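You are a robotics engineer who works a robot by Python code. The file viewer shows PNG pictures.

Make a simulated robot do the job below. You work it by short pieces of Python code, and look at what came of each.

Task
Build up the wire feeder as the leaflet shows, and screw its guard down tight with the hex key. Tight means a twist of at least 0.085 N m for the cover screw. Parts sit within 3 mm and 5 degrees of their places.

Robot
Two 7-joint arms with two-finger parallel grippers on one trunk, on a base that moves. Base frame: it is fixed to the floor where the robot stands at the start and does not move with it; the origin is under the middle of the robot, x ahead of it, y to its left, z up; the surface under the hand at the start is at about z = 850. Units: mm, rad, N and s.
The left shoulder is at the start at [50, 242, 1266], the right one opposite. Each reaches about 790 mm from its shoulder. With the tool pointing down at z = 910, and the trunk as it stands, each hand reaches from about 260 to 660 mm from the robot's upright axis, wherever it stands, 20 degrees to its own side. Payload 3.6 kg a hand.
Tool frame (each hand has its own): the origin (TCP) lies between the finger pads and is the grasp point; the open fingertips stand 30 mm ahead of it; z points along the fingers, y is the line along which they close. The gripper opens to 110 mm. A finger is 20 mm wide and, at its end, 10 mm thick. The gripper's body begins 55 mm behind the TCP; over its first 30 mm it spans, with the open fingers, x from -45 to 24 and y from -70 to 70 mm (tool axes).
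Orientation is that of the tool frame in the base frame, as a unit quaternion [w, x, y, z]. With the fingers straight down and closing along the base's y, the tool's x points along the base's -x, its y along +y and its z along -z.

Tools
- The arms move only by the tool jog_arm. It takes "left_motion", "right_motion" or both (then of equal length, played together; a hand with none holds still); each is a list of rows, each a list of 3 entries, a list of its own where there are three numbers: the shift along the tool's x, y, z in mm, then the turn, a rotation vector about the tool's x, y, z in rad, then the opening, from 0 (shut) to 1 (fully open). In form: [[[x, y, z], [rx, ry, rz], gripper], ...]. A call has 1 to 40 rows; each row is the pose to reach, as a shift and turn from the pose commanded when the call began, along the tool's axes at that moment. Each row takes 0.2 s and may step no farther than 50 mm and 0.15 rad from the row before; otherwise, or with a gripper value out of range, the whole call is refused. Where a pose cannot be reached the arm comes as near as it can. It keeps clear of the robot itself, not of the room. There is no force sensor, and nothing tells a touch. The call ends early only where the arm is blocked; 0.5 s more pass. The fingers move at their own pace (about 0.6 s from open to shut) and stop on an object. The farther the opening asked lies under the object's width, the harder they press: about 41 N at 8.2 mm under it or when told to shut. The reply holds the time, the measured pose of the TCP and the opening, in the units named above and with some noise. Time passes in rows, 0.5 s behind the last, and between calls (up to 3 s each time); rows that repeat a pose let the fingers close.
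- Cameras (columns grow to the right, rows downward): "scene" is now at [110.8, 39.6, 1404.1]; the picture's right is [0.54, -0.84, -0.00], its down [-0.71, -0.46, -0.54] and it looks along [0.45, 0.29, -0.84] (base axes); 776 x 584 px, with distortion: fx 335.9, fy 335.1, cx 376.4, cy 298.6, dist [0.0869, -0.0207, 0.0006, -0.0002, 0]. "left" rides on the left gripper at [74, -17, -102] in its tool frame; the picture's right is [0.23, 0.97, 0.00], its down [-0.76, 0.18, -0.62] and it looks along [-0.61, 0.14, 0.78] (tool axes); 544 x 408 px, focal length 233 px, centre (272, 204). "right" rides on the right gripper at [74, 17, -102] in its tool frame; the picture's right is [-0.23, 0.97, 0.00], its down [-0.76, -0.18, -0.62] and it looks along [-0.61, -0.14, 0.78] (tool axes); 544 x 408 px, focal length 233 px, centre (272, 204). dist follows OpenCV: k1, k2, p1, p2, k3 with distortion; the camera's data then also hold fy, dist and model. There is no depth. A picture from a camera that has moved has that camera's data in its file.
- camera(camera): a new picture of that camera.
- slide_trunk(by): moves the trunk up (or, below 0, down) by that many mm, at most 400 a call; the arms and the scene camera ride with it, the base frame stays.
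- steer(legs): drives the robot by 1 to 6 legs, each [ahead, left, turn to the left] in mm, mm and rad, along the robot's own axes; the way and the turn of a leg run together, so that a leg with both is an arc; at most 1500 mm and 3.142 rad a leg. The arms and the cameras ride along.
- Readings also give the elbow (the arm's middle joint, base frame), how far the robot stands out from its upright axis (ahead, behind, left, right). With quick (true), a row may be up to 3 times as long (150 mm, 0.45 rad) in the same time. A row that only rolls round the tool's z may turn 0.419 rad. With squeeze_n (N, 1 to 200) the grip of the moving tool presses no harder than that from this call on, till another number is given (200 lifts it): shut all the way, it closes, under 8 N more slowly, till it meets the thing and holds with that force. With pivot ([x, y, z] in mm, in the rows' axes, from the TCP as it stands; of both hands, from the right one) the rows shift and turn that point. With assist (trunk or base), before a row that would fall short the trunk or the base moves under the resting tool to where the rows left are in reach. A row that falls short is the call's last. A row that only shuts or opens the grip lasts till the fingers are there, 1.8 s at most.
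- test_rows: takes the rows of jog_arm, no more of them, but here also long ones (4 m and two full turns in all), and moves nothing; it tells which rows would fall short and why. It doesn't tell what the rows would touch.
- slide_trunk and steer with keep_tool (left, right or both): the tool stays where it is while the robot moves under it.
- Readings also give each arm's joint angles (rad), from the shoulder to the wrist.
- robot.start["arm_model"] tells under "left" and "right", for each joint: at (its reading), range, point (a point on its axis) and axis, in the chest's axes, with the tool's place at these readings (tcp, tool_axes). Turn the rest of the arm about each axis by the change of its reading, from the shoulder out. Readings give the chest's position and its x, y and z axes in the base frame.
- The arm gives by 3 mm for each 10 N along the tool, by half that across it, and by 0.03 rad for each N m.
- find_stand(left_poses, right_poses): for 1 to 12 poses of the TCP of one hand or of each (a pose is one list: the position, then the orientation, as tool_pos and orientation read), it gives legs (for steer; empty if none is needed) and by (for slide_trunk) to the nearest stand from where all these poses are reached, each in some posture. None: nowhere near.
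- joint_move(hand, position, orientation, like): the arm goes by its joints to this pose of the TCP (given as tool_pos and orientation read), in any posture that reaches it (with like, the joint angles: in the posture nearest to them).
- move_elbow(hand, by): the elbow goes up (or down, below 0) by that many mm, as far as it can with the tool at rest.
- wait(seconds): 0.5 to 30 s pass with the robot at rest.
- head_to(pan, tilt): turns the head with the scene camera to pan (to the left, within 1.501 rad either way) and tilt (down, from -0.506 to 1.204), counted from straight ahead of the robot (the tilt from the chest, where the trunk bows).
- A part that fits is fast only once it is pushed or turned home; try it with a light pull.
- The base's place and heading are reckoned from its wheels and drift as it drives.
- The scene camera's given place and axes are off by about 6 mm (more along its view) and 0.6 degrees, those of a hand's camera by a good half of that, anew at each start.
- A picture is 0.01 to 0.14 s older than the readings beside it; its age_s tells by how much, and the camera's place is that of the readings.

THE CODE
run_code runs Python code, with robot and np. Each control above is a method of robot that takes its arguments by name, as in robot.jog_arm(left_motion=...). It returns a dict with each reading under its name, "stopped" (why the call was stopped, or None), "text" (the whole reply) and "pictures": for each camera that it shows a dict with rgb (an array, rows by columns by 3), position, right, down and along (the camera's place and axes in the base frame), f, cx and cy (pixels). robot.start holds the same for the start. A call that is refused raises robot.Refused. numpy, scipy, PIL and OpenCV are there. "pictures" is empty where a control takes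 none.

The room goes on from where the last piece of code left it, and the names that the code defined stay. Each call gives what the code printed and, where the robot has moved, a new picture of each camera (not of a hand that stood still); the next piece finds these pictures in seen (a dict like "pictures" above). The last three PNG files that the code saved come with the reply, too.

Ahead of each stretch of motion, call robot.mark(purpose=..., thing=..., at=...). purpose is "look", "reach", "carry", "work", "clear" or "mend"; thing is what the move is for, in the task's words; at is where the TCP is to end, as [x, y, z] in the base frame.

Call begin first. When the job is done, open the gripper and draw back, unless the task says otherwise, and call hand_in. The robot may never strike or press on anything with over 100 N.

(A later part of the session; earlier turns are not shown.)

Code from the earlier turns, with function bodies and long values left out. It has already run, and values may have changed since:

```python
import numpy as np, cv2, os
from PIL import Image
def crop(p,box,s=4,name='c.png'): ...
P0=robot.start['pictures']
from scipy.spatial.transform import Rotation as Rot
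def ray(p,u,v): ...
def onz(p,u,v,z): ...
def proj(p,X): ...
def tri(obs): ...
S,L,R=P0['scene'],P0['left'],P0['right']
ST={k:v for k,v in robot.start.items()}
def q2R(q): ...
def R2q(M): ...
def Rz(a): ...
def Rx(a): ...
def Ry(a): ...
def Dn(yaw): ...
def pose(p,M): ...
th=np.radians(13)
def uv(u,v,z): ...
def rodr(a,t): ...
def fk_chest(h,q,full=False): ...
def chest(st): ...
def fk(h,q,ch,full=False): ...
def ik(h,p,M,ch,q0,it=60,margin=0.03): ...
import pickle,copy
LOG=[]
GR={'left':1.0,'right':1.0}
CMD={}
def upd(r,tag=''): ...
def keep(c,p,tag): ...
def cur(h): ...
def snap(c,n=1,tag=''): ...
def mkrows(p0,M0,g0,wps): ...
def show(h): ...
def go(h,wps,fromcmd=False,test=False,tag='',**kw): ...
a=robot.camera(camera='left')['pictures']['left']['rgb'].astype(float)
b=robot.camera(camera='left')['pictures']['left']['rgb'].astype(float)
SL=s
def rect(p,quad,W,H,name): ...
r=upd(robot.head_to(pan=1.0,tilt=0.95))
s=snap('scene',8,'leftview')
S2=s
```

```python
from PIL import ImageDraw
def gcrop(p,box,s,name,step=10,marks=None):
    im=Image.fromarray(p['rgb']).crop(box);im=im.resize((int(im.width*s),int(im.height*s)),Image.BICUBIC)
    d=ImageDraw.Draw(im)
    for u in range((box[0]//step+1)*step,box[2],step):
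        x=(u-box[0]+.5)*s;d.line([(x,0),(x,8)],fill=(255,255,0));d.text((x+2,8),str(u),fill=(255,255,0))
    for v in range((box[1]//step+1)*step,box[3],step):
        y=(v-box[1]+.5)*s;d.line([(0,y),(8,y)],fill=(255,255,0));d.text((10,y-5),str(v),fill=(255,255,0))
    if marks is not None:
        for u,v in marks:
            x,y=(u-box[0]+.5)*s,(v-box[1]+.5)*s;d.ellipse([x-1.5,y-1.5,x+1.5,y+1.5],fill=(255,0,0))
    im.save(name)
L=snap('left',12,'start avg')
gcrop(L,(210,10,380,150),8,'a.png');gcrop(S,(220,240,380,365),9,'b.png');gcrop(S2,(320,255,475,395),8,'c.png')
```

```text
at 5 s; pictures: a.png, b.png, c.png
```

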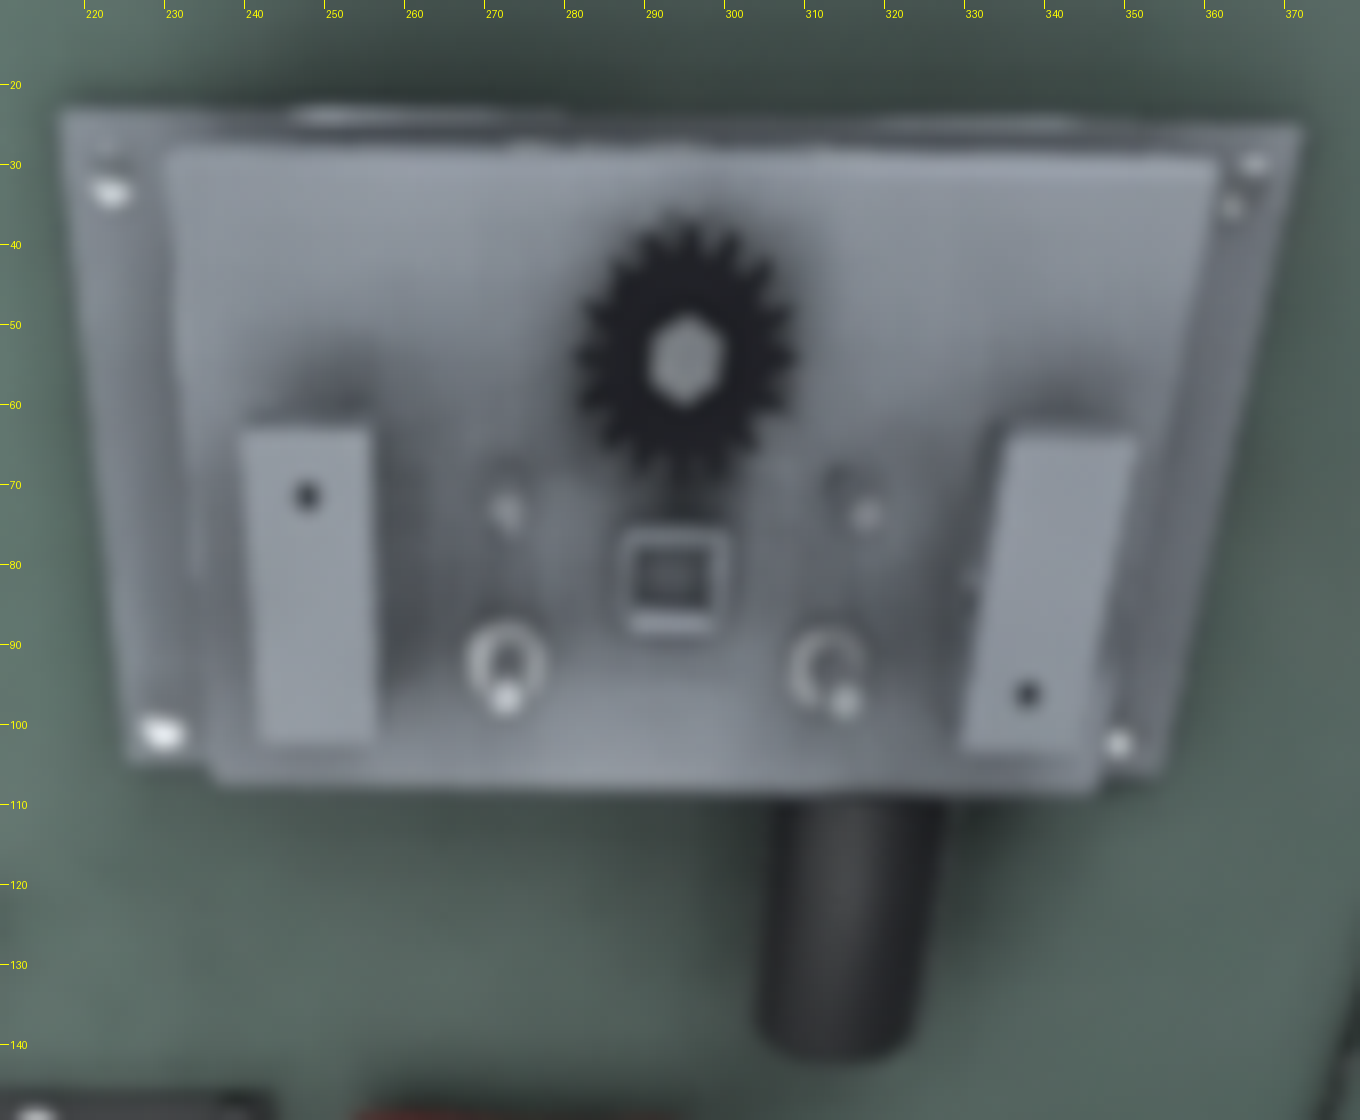

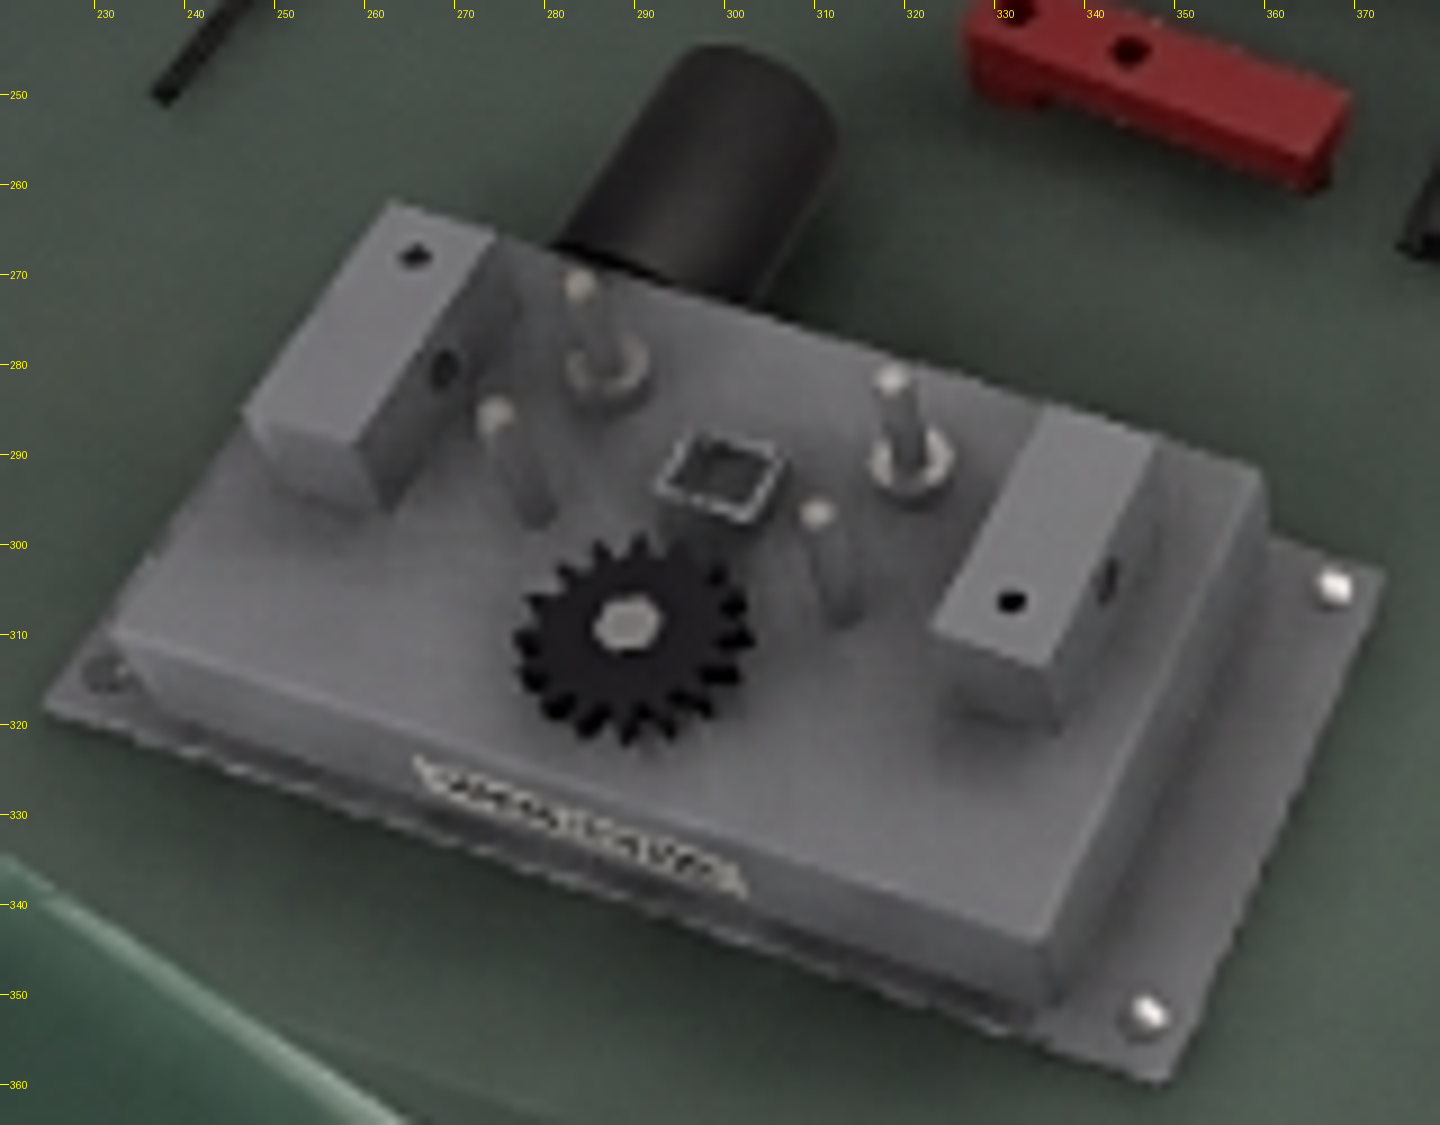

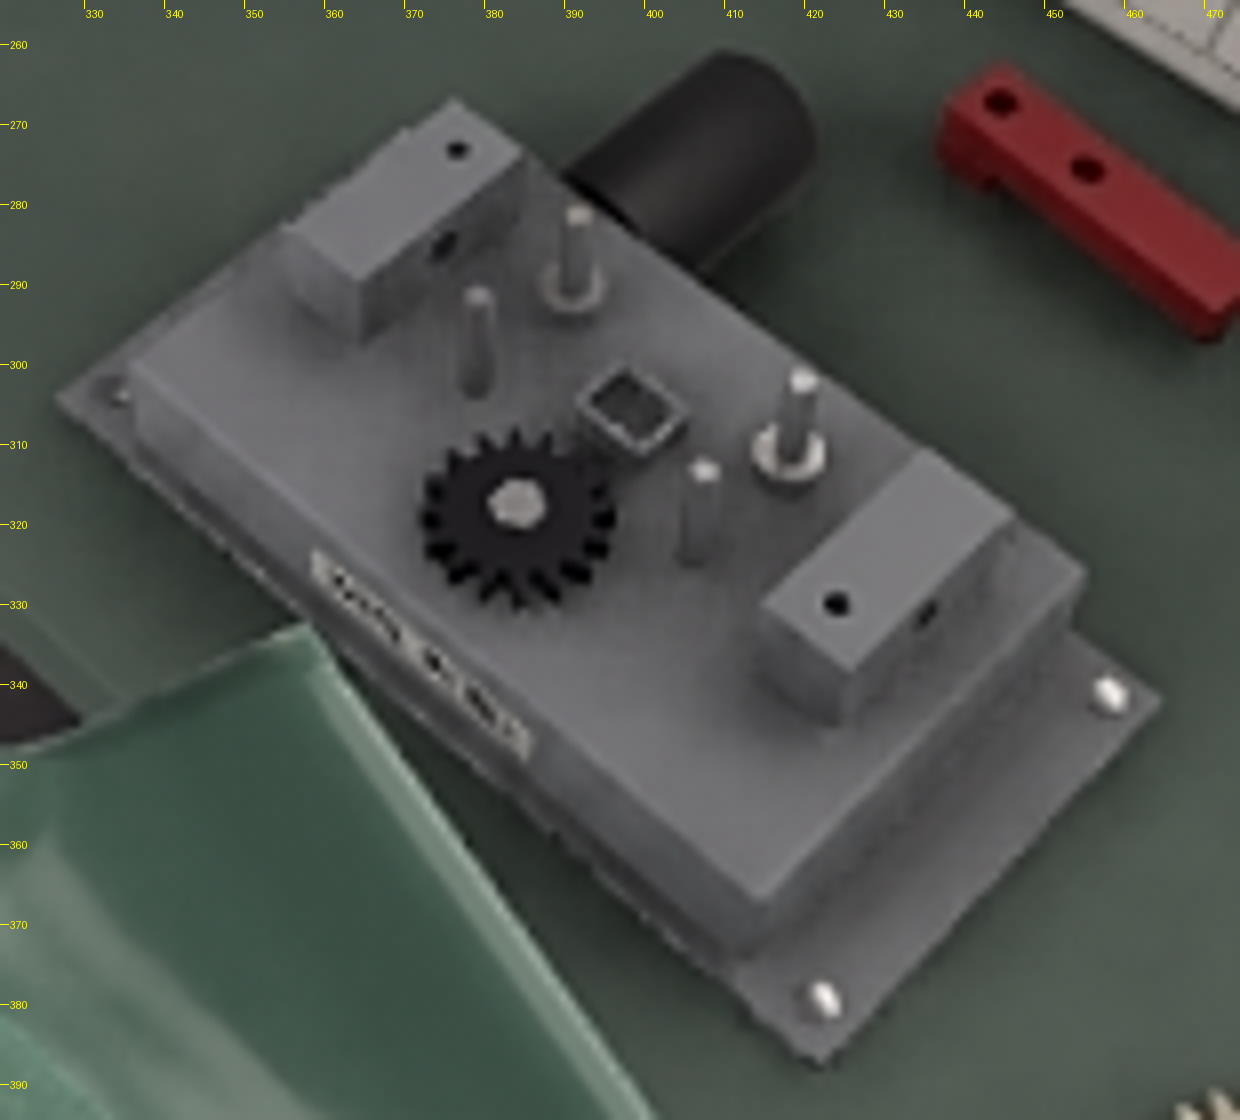

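```python
def px(box,s,x,y): return (box[0]+x/s-.5,box[1]+y/s-.5)
bl=(210,10);bs=(220,240);b2=(320,255)
F=dict(holeL=((1027,694),(415,256),(458,149)),holeR=((307,496),(1011,601),(836,603)),nut=((686,360),(627,623),(517,503)),
 pinFL=((866,514),(496,412),(478,294)),pinFR=((507,511),(817,513),(704,470)),pinBL=((844,701),(580,284),(579,214)),pinBR=((506,698),(891,379),(803,380)),
 pocket=((674,579),(722,476),(631,409)),bLfo=((1137,435),(243,412),(283,234)),bLfi=((1008,433),(350,446),(357,279)),bLbi=((960,750),(495,233),(521,152)),bLbo=((1079,752),(392,201),(454,99)),
 bRfo=((240,428),(1045,666),(849,667)),bRfi=((371,427),(931,628),(762,603)),bRbi=((377,741),(1047,404),(927,449)),bRbo=((259,742),(1157,437),(1014,514)),
 dFR=((163,147),(1040,937),(762,897)),dBR=((212,787),(1258,470),(1085,570)),dFL=((1218,161),(110,630),(128,366)),fFR=((58,107),(1164,1081),(822,1063)),fBR=((128,765),(1384,570),(1162,699)),fFL=((1302,126),(43,706),(55,397)))
def touv(X): return np.array([X[0]*np.cos(th)+X[1]*np.sin(th),-X[0]*np.sin(th)+X[1]*np.cos(th),X[2]])
for n,(a,b,c) in F.items():
    X,e=tri([(L,*px(bl,8,*a)),(S,*px(bs,9,*b)),(S2,*px(b2,8,*c))]);print(n,touv(X),e)
```

```text
holeL [401.99 328.49 915.67] [4.0, 1.3, 3.1]
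holeR [366.55 183.15 918.67] [3.6, 0.6, 3.2]
nut [346.13 255.87 900.87] [3.8, 1.2, 3.0]
pinFL [368.17 289.33 926.07] [3.6, 0.8, 3.0]
pinFR [367.38 221.52 927.69] [3.8, 0.9, 3.1]
pinBL [401.15 289.11 925.76] [3.7, 1.0, 2.9]
pinBR [399.95 221.52 928.11] [3.9, 1.0, 3.1]
pocket [384.63 256.09 897.63] [3.7, 1.0, 3.0]
bLfo [357.06 341.59 913.01] [3.4, 1.8, 3.6]
bLfi [355.91 315.85 918.31] [3.7, 0.8, 3.0]
bLbi [412.59 316.82 915.44] [4.5, 1.2, 3.9]
bLbo [414.3  341.95 912.83] [3.7, 1.1, 3.0]
bRfo [355.43 171.24 919.97] [3.3, 0.6, 2.8]
bRfi [356.05 195.12 917.52] [2.6, 0.8, 2.7]
bRbi [411.   194.73 917.73] [3.7, 1.2, 2.8]
bRbo [410.46 170.81 918.98] [4.2, 1.5, 3.1]
dFR [314.68 157.3  894.08] [2.8, 0.6, 2.6]
dBR [426.11 157.02 893.09] [5.2, 1.7, 3.6]
dFL [316.09 354.55 887.68] [3.3, 1.8, 3.0]
fFR [309.13 132.41 859.17] [3.1, 1.1, 2.4]
fBR [431.44 132.09 859.18] [4.6, 1.6, 3.5]
fFL [311.19 381.99 850.59] [3.8, 1.4, 2.8]
at 5 s; pictures: none, as the robot has not moved
```

```python
np.set_printoptions(precision=3)
for p in LOG:
    if p['cam']!='scene':
        h=p['cam'];st=p['st'];t=np.array(st[h+'_tool_pos']);M=q2R(st[h+'_orientation'])
        P,A=fk(h,st[h+'_joint angles'],chest(st))
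        print(p['id'],h,p['tag'],p['position'],p['along'],'in tool',M.T@(p['position']-t),M.T@p['along'],'| fk',A.T@(p['position']-P),A.T@p['along'])
np.set_printoptions(precision=2)
gcrop(S2,(450,320,630,475),8,'a.png');gcrop(S,(120,150,290,300),8,'b.png');gcrop(SL,(185,460,355,560),8,'c.png')
```

```text
1 right start [ 335.7   -5.2 1275. ] [ 0.606 -0.142 -0.783] in tool [  75.168   16.25  -101.5  ] [-0.605 -0.144  0.783] | fk [  75.576   15.456 -102.372] [-0.606 -0.142  0.783]
2 left start [ 248.5  281.3 1323.9] [ 0.608  0.142 -0.781] in tool [  75.597  -15.903 -101.72 ] [-0.606  0.143  0.782] | fk [  75.186  -17.405 -102.226] [-0.608  0.141  0.781]
6 left start avg [ 248.4  281.  1324. ] [ 0.607  0.142 -0.782] in tool [  75.496  -15.904 -101.82 ] [-0.606  0.143  0.783] | fk [  75.256  -17.088 -102.267] [-0.608  0.141  0.781]
at 5 s; pictures: a.png, b.png, c.png
```

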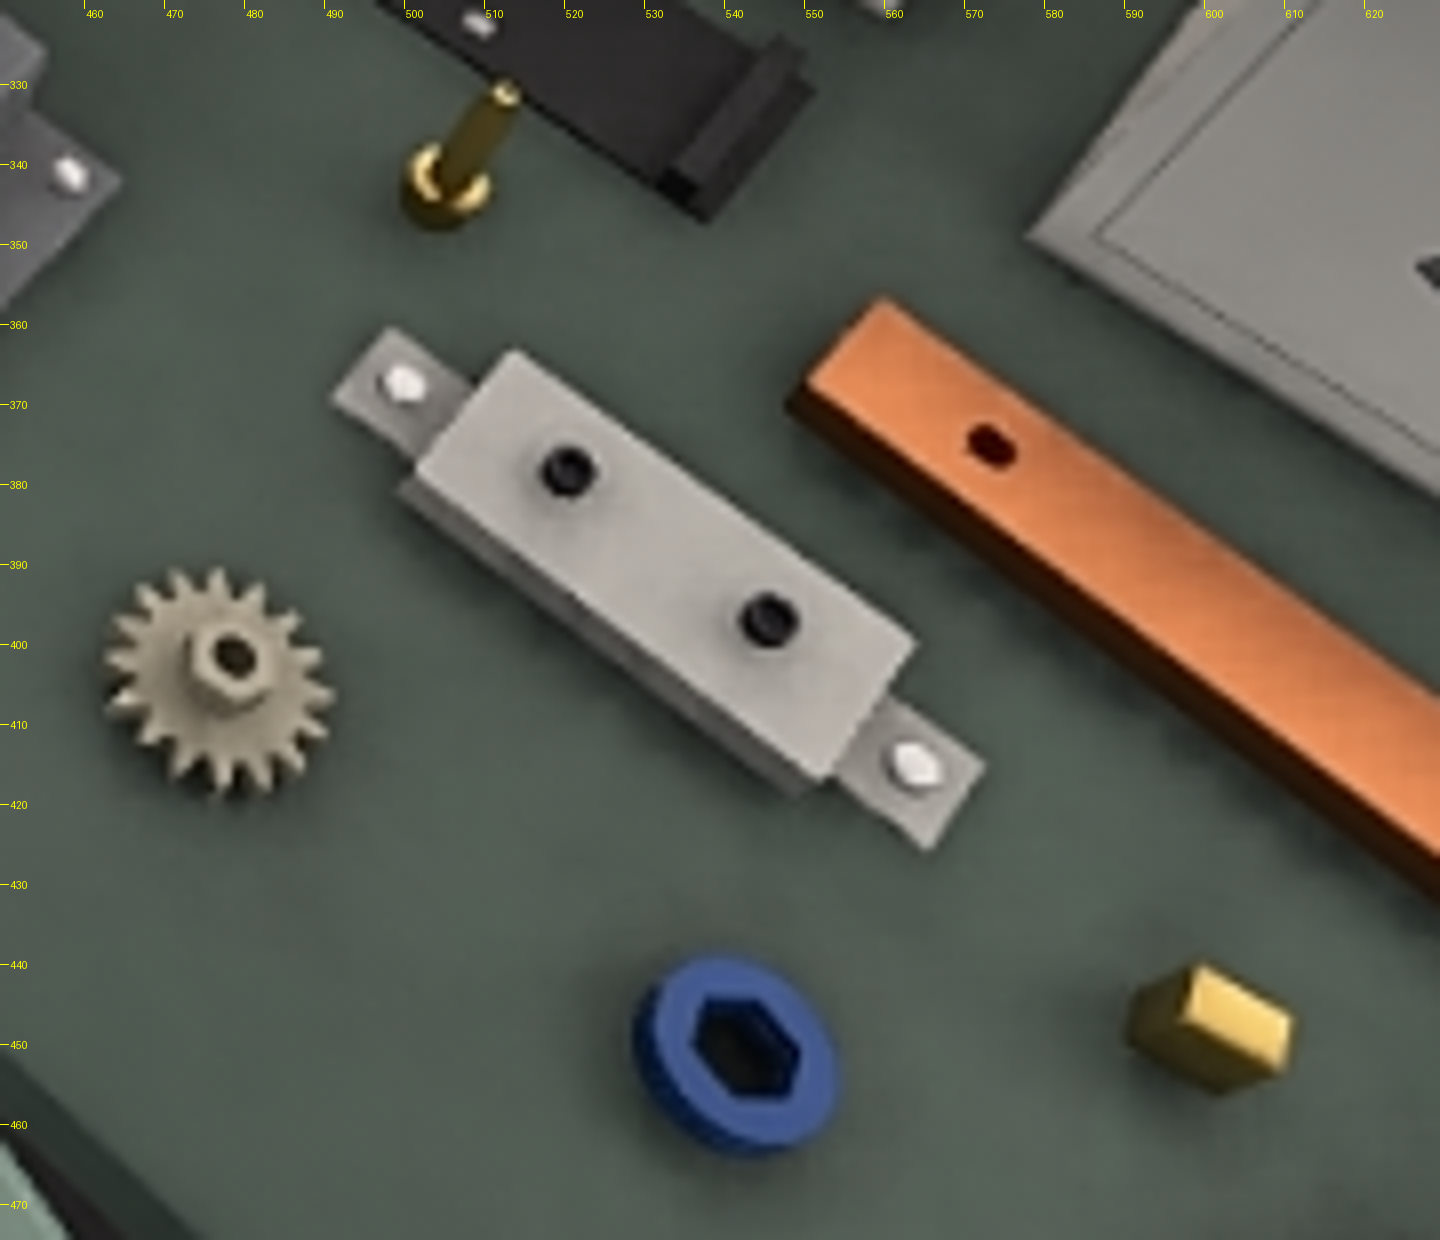

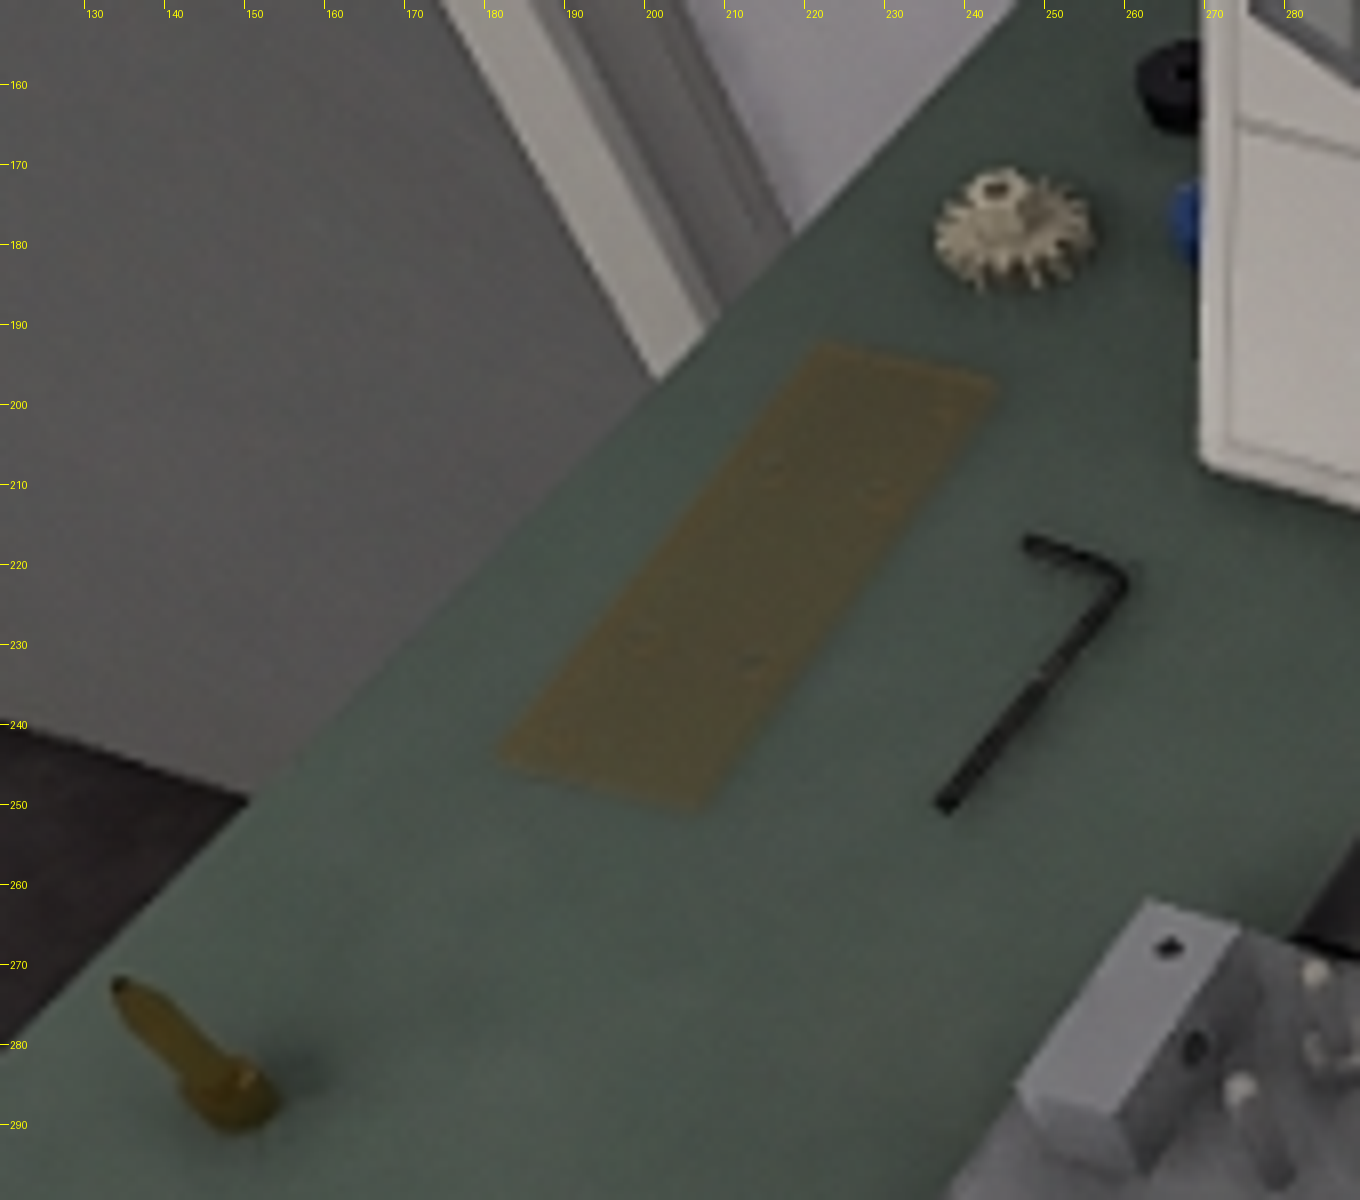

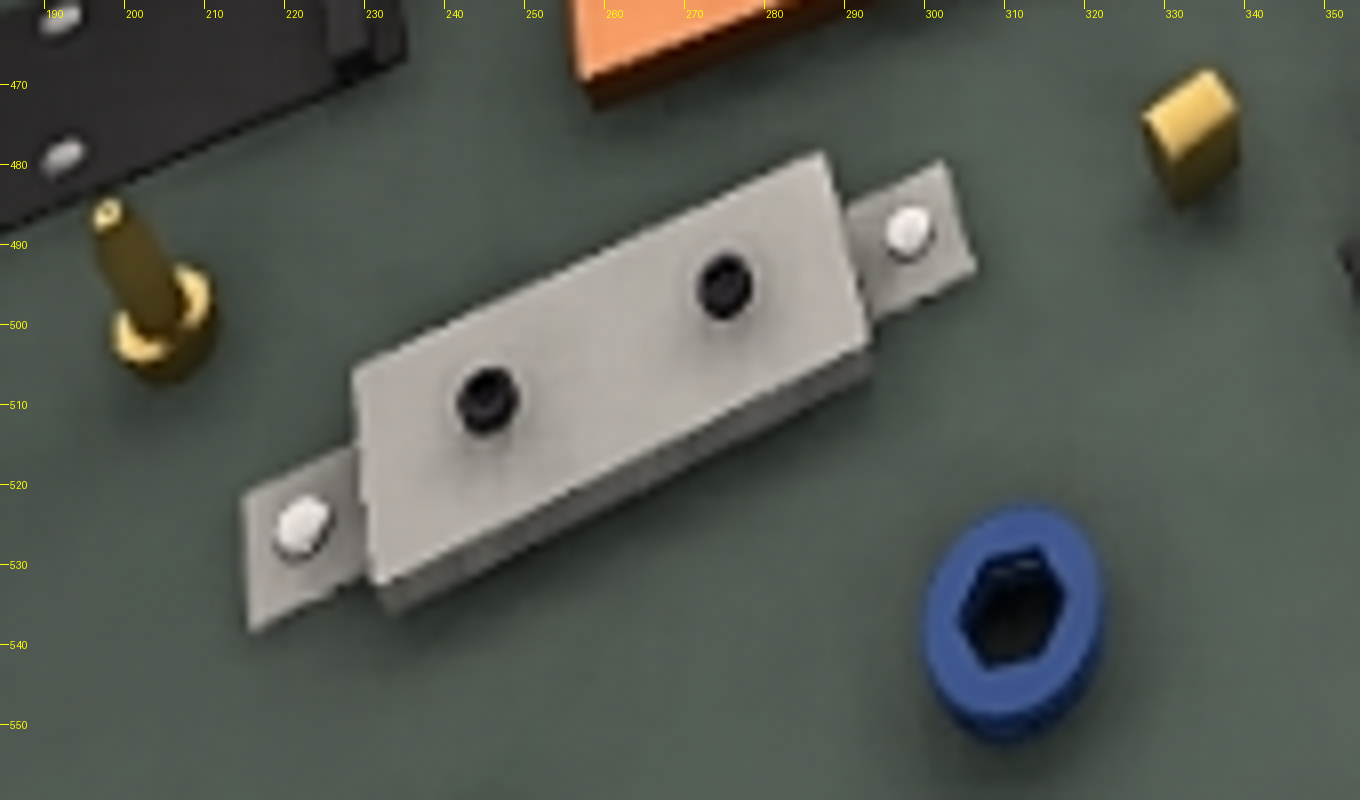

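```python
b=(450,320)
for x,y in [(1201,963),(1295,1019),(1281,1071),(1184,1014)]: print(touv(onz(S2,*px(b,8,x,y),872)))
for x,y in [(1126,1035),(1220,1094)]: print(touv(onz(S2,*px(b,8,x,y),852)))
robot.mark(purpose='reach',thing='brass centre guide',at=[445,-13,885])
wp=[dict(p=[410,-170,1110],M=Dn(np.radians(-70)),g=0.45)]
go('right',wp,test=True)
r=go('right',wp)
r=upd(robot.head_to(pan=0.3,tilt=1.0))
R1=snap('right',8,'way to gold');S3=snap('scene',6)
```

```text
[ 423.74 -100.5   872.  ]
[ 426.05 -115.73  872.  ]
[ 415.63 -117.45  872.  ]
[ 412.99 -101.98  872.  ]
[ 413.4  -101.56  852.  ]
[ 415.56 -117.41  852.  ]
9 rows: every row is in reach
right p [ 411.8 -168.4 1113.5] z-axis [   0.    0. -100.] yaw -70.2 w 50.2 q [ 1.98  0.73 -1.86  2.02 -1.89  1.69 -1.2 ] t 7.3
   off target [1.8 1.6 3.5] rot(deg) [ 0.    0.   -0.21]
at 9 s; pictures: scene, right
```

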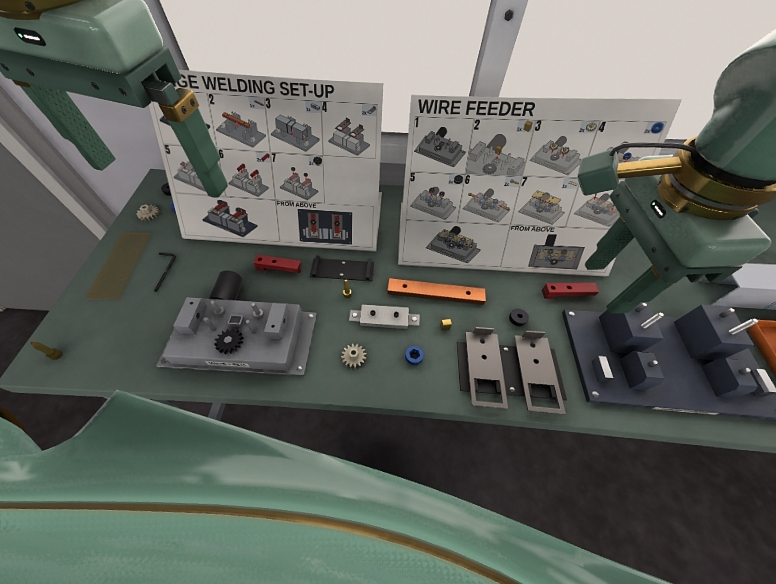

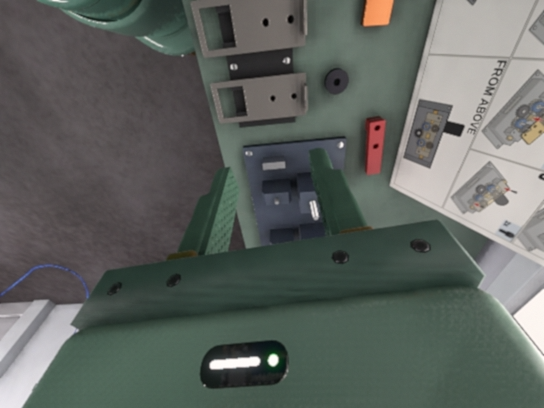

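```python
def bright(p,g=0.6):
    q=dict(p);q['rgb']=(255*(p['rgb']/255.)**g).astype(np.uint8);return q
gcrop(bright(R1),(0,0,240,110),6,'a.png');gcrop(bright(S3,.5),(0,370,420,480),3.5,'b.png',step=20);gcrop(bright(S,.5),(130,300,330,420),6,'c.png')
for z in (100,250,400):
    print(z,[onz(R1,u,v,z)[:2] for u,v in [(40,0),(90,25),(130,37),(170,55),(195,50)]])
for z in (0,60): print(touv(onz(S3,220,402,z)),touv(onz(S3,212,418,z)),touv(onz(S,180,335,z)),touv(onz(S,197,350,z)))
print([touv(onz(S3,u,v,850)) for u,v in [(0,386),(200,397),(500,420),(770,445),(150,171),(70,285)]])
print([touv(onz(R1,u,v,850)) for u,v in [(184,0),(245,245)]])
```

```text
100 [array([-434.66, -137.81]), array([-281.69, -191.9 ]), array([-140.42, -212.69]), array([   5.26, -255.42]), array([ 107.45, -226.35])]
250 [array([-322.03, -131.87]), array([-189.62, -178.68]), array([ -67.36, -196.67]), array([  58.74, -233.66]), array([ 147.19, -208.5 ])]
400 [array([-209.4 , -125.92]), array([ -97.56, -165.46]), array([   5.71, -180.66]), array([ 112.22, -211.9 ]), array([ 186.93, -190.65])]
[473.27 659.68   0.  ] [410.6  669.38   0.  ] [ 469.61 1084.72    0.  ] [432.15 969.98   0.  ]
[458.22 631.34  60.  ] [398.22 640.62  60.  ] [ 454.53 1038.96   60.  ] [418.68 929.12  60.  ]
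[array([267.88, 606.36, 850.  ]), array([266.28, 292.53, 850.  ]), array([ 264.49, -190.  ,  850.  ]), array([ 267.32, -567.98,  850.  ]), array([811.12, 607.99, 850.  ]), array([464.85, 610.38, 850.  ])]
[array([ 270.09, -152.95,  850.  ]), array([ 263.65, -584.73,  850.  ])]
at 9 s; pictures: a.png, b.png, c.png
```

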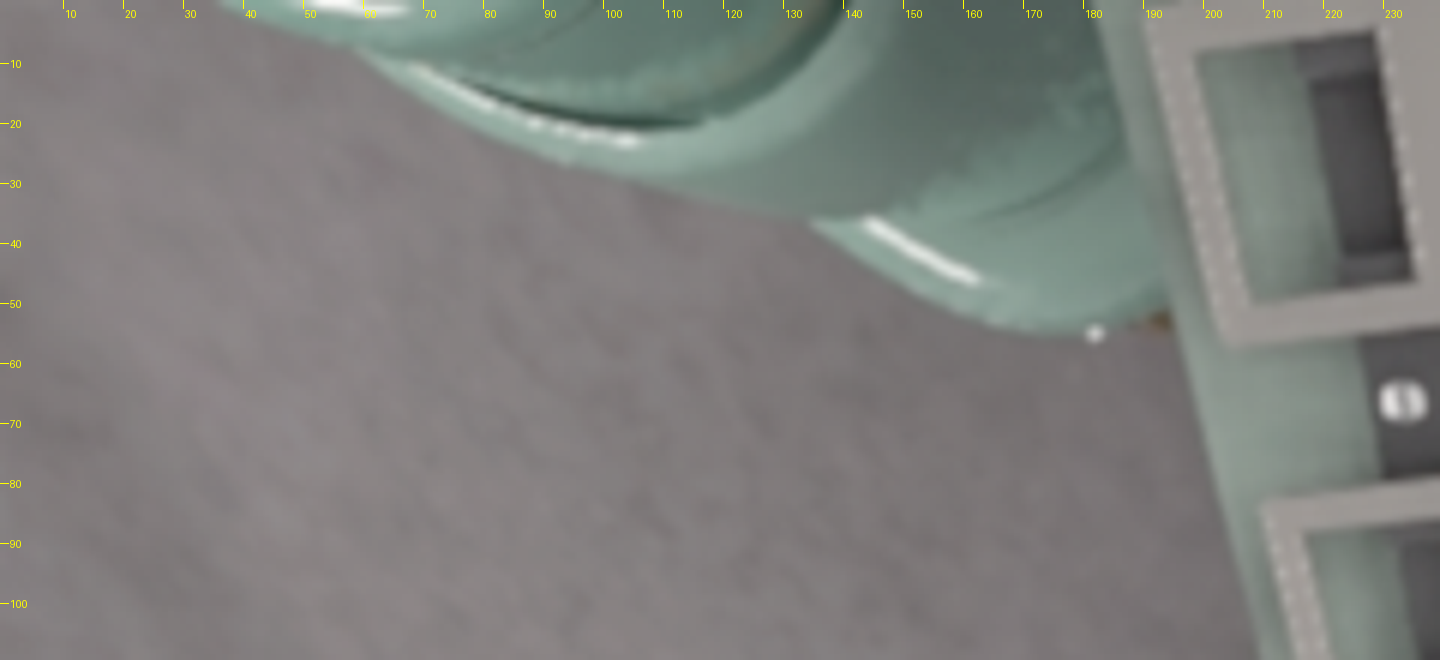

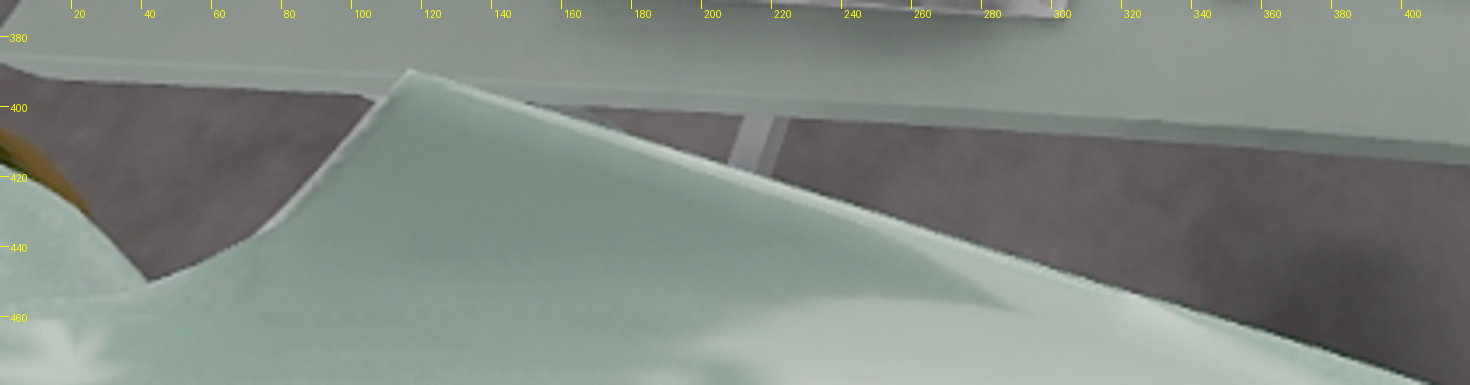

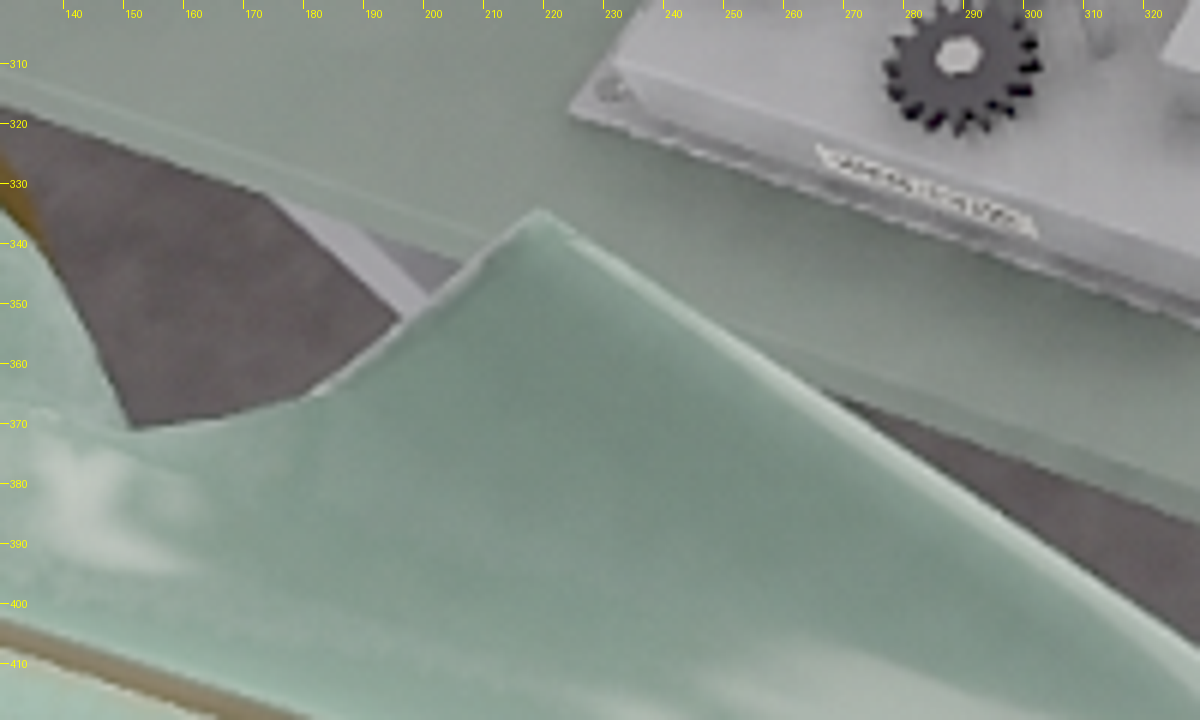

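```python
g0=uv(419.6,-109,990);print(g0)
r=go('right',[dict(p=g0,M=Dn(np.radians(-68.5)),g=0.3)])
```

```text
[433.37 -11.82 990.  ]
right p [432.3  -9.1 987.7] z-axis [   0.3   -0.2 -100. ] yaw -68.6 w 33.1 q [ 1.66  0.2  -1.88  1.62 -2.02  1.51 -0.96] t 10.3
   off target [-1.07  2.72 -2.3 ] rot(deg) [-0.13 -0.19 -0.06]
at 10 s; pictures: scene, right
```

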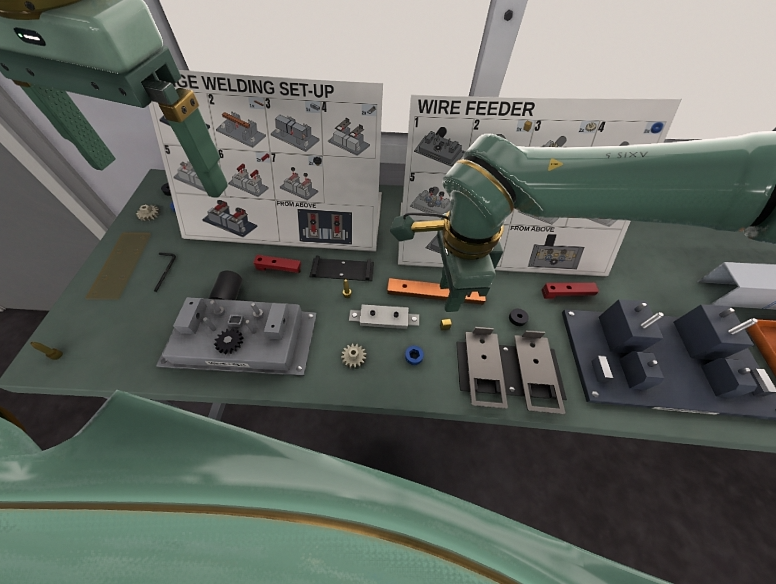

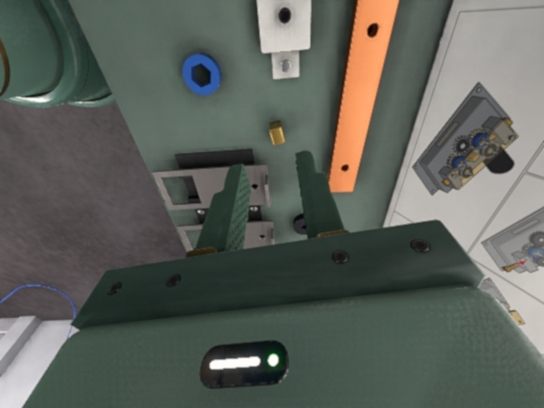

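```python
R2=snap('right',10,'hover gold');print(R2['position'],R2['along'],LOG[-2]['position'],seen['right']['position'])
gcrop(R2,(0,0,544,300),2.8,'a.png',step=20)
c=proj(R2,uv(419.6,-109,865))[0];print(c)
gcrop(R2,(int(c[0])-40,int(c[1])-35,int(c[0])+40,int(c[1])+35),14,'b.png')
```

```text
[ 420.2   68.6 1090.2] [ 0.09 -0.62 -0.78] [ 118.3   21.7 1408.3] [ 420.2   68.6 1090.2]
[273.05 124.51]
at 10 s; pictures: a.png, b.png
```

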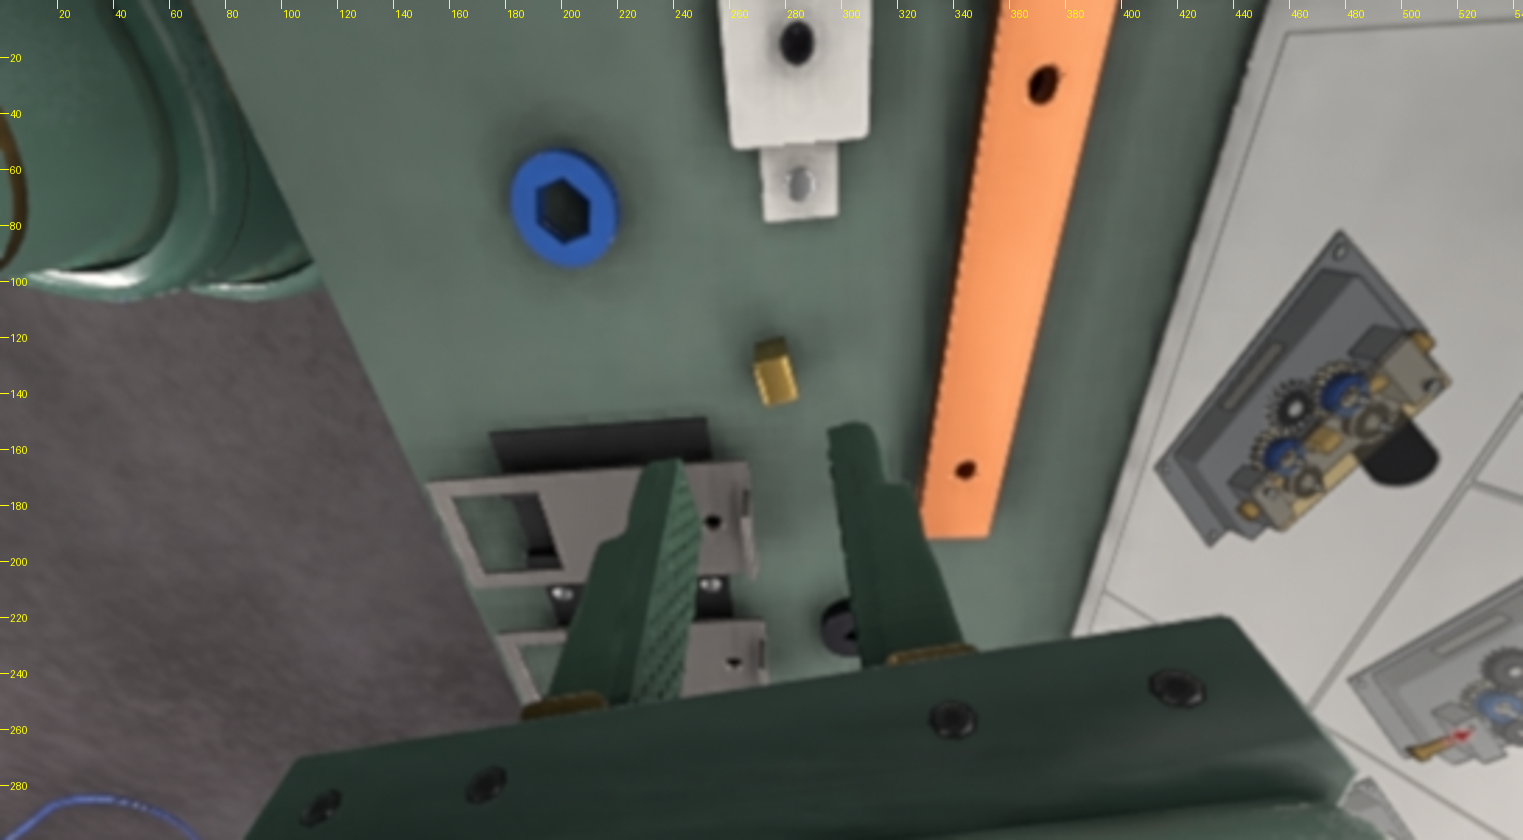

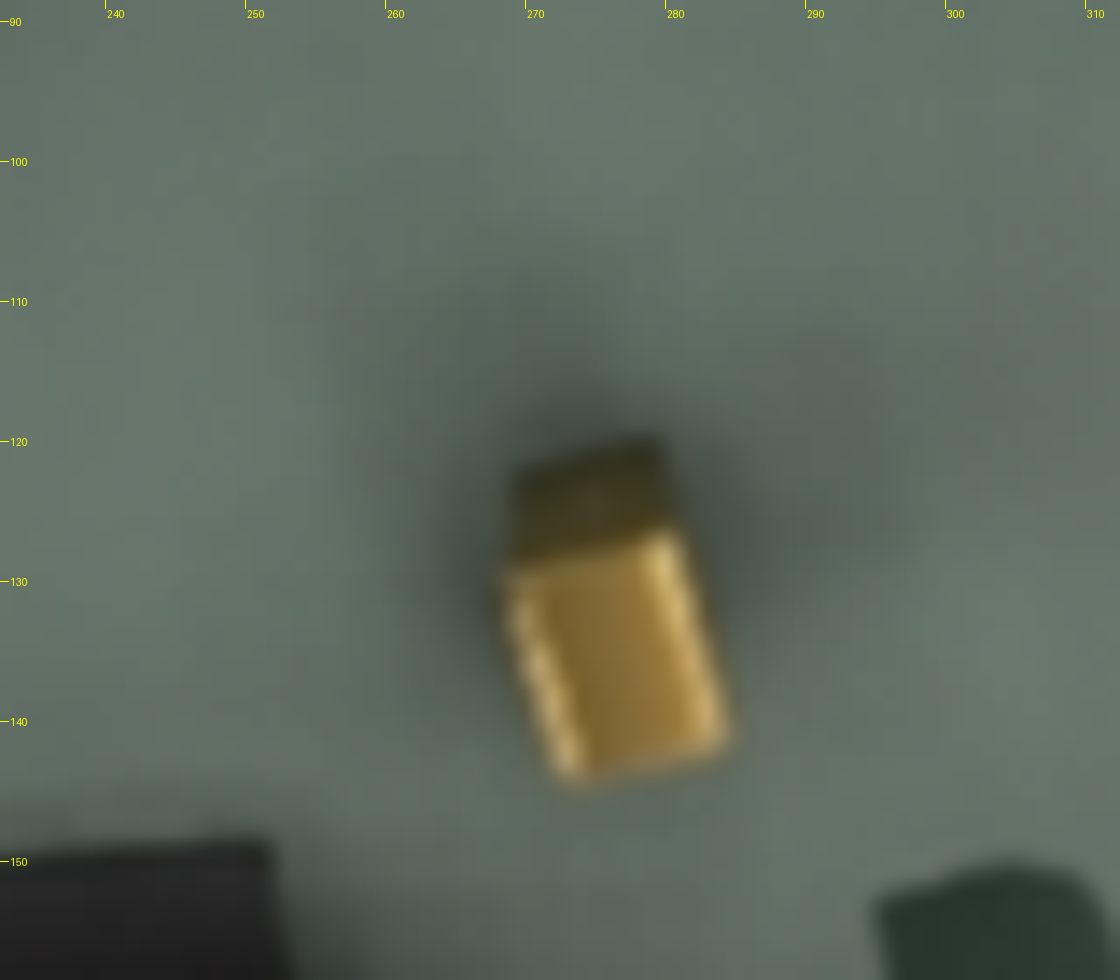

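```python
import json
print(sorted(os.listdir('pics')))
print(open('pics/002_right.json').read() if os.path.exists('pics/002_right.json') else '')
def nomcam(h):
    s=1 if h=='right' else -1
    return np.array([74,17*s,-102.])
def multi(items,name,cols=None):
    ims=[]
    for it in items:
        p,box,s=it[:3];gcrop(p,box,s,'_t.png',marks=it[3] if len(it)>3 else None);ims.append(Image.open('_t.png').copy())
    os.remove('_t.png')
    cols=cols or len(ims);W=max(i.width for i in ims);H=max(i.height for i in ims)
    o=Image.new('RGB',(W*cols,H*((len(ims)+cols-1)//cols)))
    for k,i in enumerate(ims):o.paste(i,((k%cols)*W,(k//cols)*H))
    o.save(name)
def tipmarks(p,w,s):
    h=p['cam'];t=np.array(p['st'][h+'_tool_pos']);M=q2R(p['st'][h+'_orientation'])
    t=p['position']-M@nomcam(h)
    return proj(p,[t+M@np.array([x,s*(w/2+y),z]) for x in(10,-10) for y in(0,10) for z in(30,)]+[t+M@np.array([10,s*w/2,z]) for z in (20,10,0)])
R0=LOG[1]
multi([(bright(R0),(150,165,210,225),8,tipmarks(R0,110,-1)),(bright(R1),(195,160,255,220),8,tipmarks(R1,50.2,-1)),(bright(R2),(205,155,265,215),8,tipmarks(R2,33.1,-1)),
       (bright(R0),(345,130,405,190),8,tipmarks(R0,110,1)),(bright(R1),(295,140,355,200),8,tipmarks(R1,50.2,1)),(bright(R2),(280,140,340,200),8,tipmarks(R2,33.1,1))],'a.png',3)
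```

```text
['000_left.json', '000_left.png', '000_right.json', '000_right.png', '000_scene.json', '000_scene.png', '001_left.json', '001_left.png', '001_right.json', '001_right.png', '001_scene.json', '001_scene.png', '006_left.json', '006_left.png', '006_right.json', '006_right.png', '006_scene.json', '006_scene.png', '007_scene.json', '007_scene.png', '008_right.json', '008_right.png', '009_right.json', '009_right.png', '010_right.json', '010_right.png', '011_right.json', '011_right.png', '012_right.json', '012_right.png', '013_left.json', '013_left.png', '014_left.json', '014_left.png', '018_scene.json', '018_scene.png', '019_scene.json', '019_scene.png', '020_scene.json', '020_scene.png', '021_scene.json', '021_scene.png', '022_scene.json', '022_scene.png', '023_scene.json', '023_scene.png', '024_left.json', '024_left.png', '024_right.json', '024_right.png', '024_scene.json', '024_scene.png', '025_scene.json', '025_scene.png', '026_scene.json', '026_scene.png', '027_scene.json', '027_scene.png', '028_scene.json', '028_scene.png', '029_scene.json', '029_scene.png', '030_scene.json', '030_scene.png', '031_scene.json', '031_scene.png', '032_scene.json', '032_scene.png', '033_scene.json', '033_scene.png', '034_scene.json', '034_scene.png', '035_scene.json', '035_scene.png', '036_scene.json', '036_scene.png', '038_scene.json', '038_scene.png', '039_scene.json', '039_scene.png', '040_scene.json', '040_scene.png', '041_scene.json', '041_scene.png', '042_scene.json', '042_scene.png', '043_scene.json', '043_scene.png', '044_scene.json', '044_scene.png', '045_scene.json', '045_scene.png', '046_left.json', '046_left.png', '046_right.json', '046_right.png', '046_scene.json', '046_scene.png', '047_left.json', '047_left.png', '048_left.json', '048_left.png', '049_left.json', '049_left.png',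 '050_left.json', '050_left.png', '051_left.json', '051_left.png', '052_left.json', '052_left.png', '053_left.json', '053_left.png', '054_left.json', '054_left.png', '055_left.json', '055_left.png', '056_left.json', '056_left.png', '057_left.json', '057_left.png', '058_left.json', '058_left.png', '062_right.json', '062_right.png', '063_right.json', '063_right.png', '064_right.json', '064_right.png', '065_right.json', '065_right.png', '066_right.json', '066_right.png', '067_right.json', '067_right.png', '068_right.json', '068_right.png', '069_right.json', '069_right.png', '070_scene.json', '070_scene.png', '071_scene.json', '071_scene.png', '072_scene.json', '072_scene.png', '073_scene.json', '073_scene.png', '074_scene.json', '074_scene.png', '075_scene.json', '075_scene.png', '076_left.json', '076_left.png', '076_right.json', '076_right.png', '076_scene.json', '076_scene.png', '078_left.json', '078_left.png', '078_right.json', '078_right.png', '078_scene.json', '078_scene.png', '079_right.json', '079_right.png', '080_right.json', '080_right.png', '081_right.json', '081_right.png', '082_right.json', '082_right.png', '083_right.json', '083_right.png', '084_right.json', '084_right.png', '085_right.json', '085_right.png', '086_right.json', '086_right.png', '087_right.json', '087_right.png', '088_right.json', '088_right.png']
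at 10 s; pictures: a.png
```

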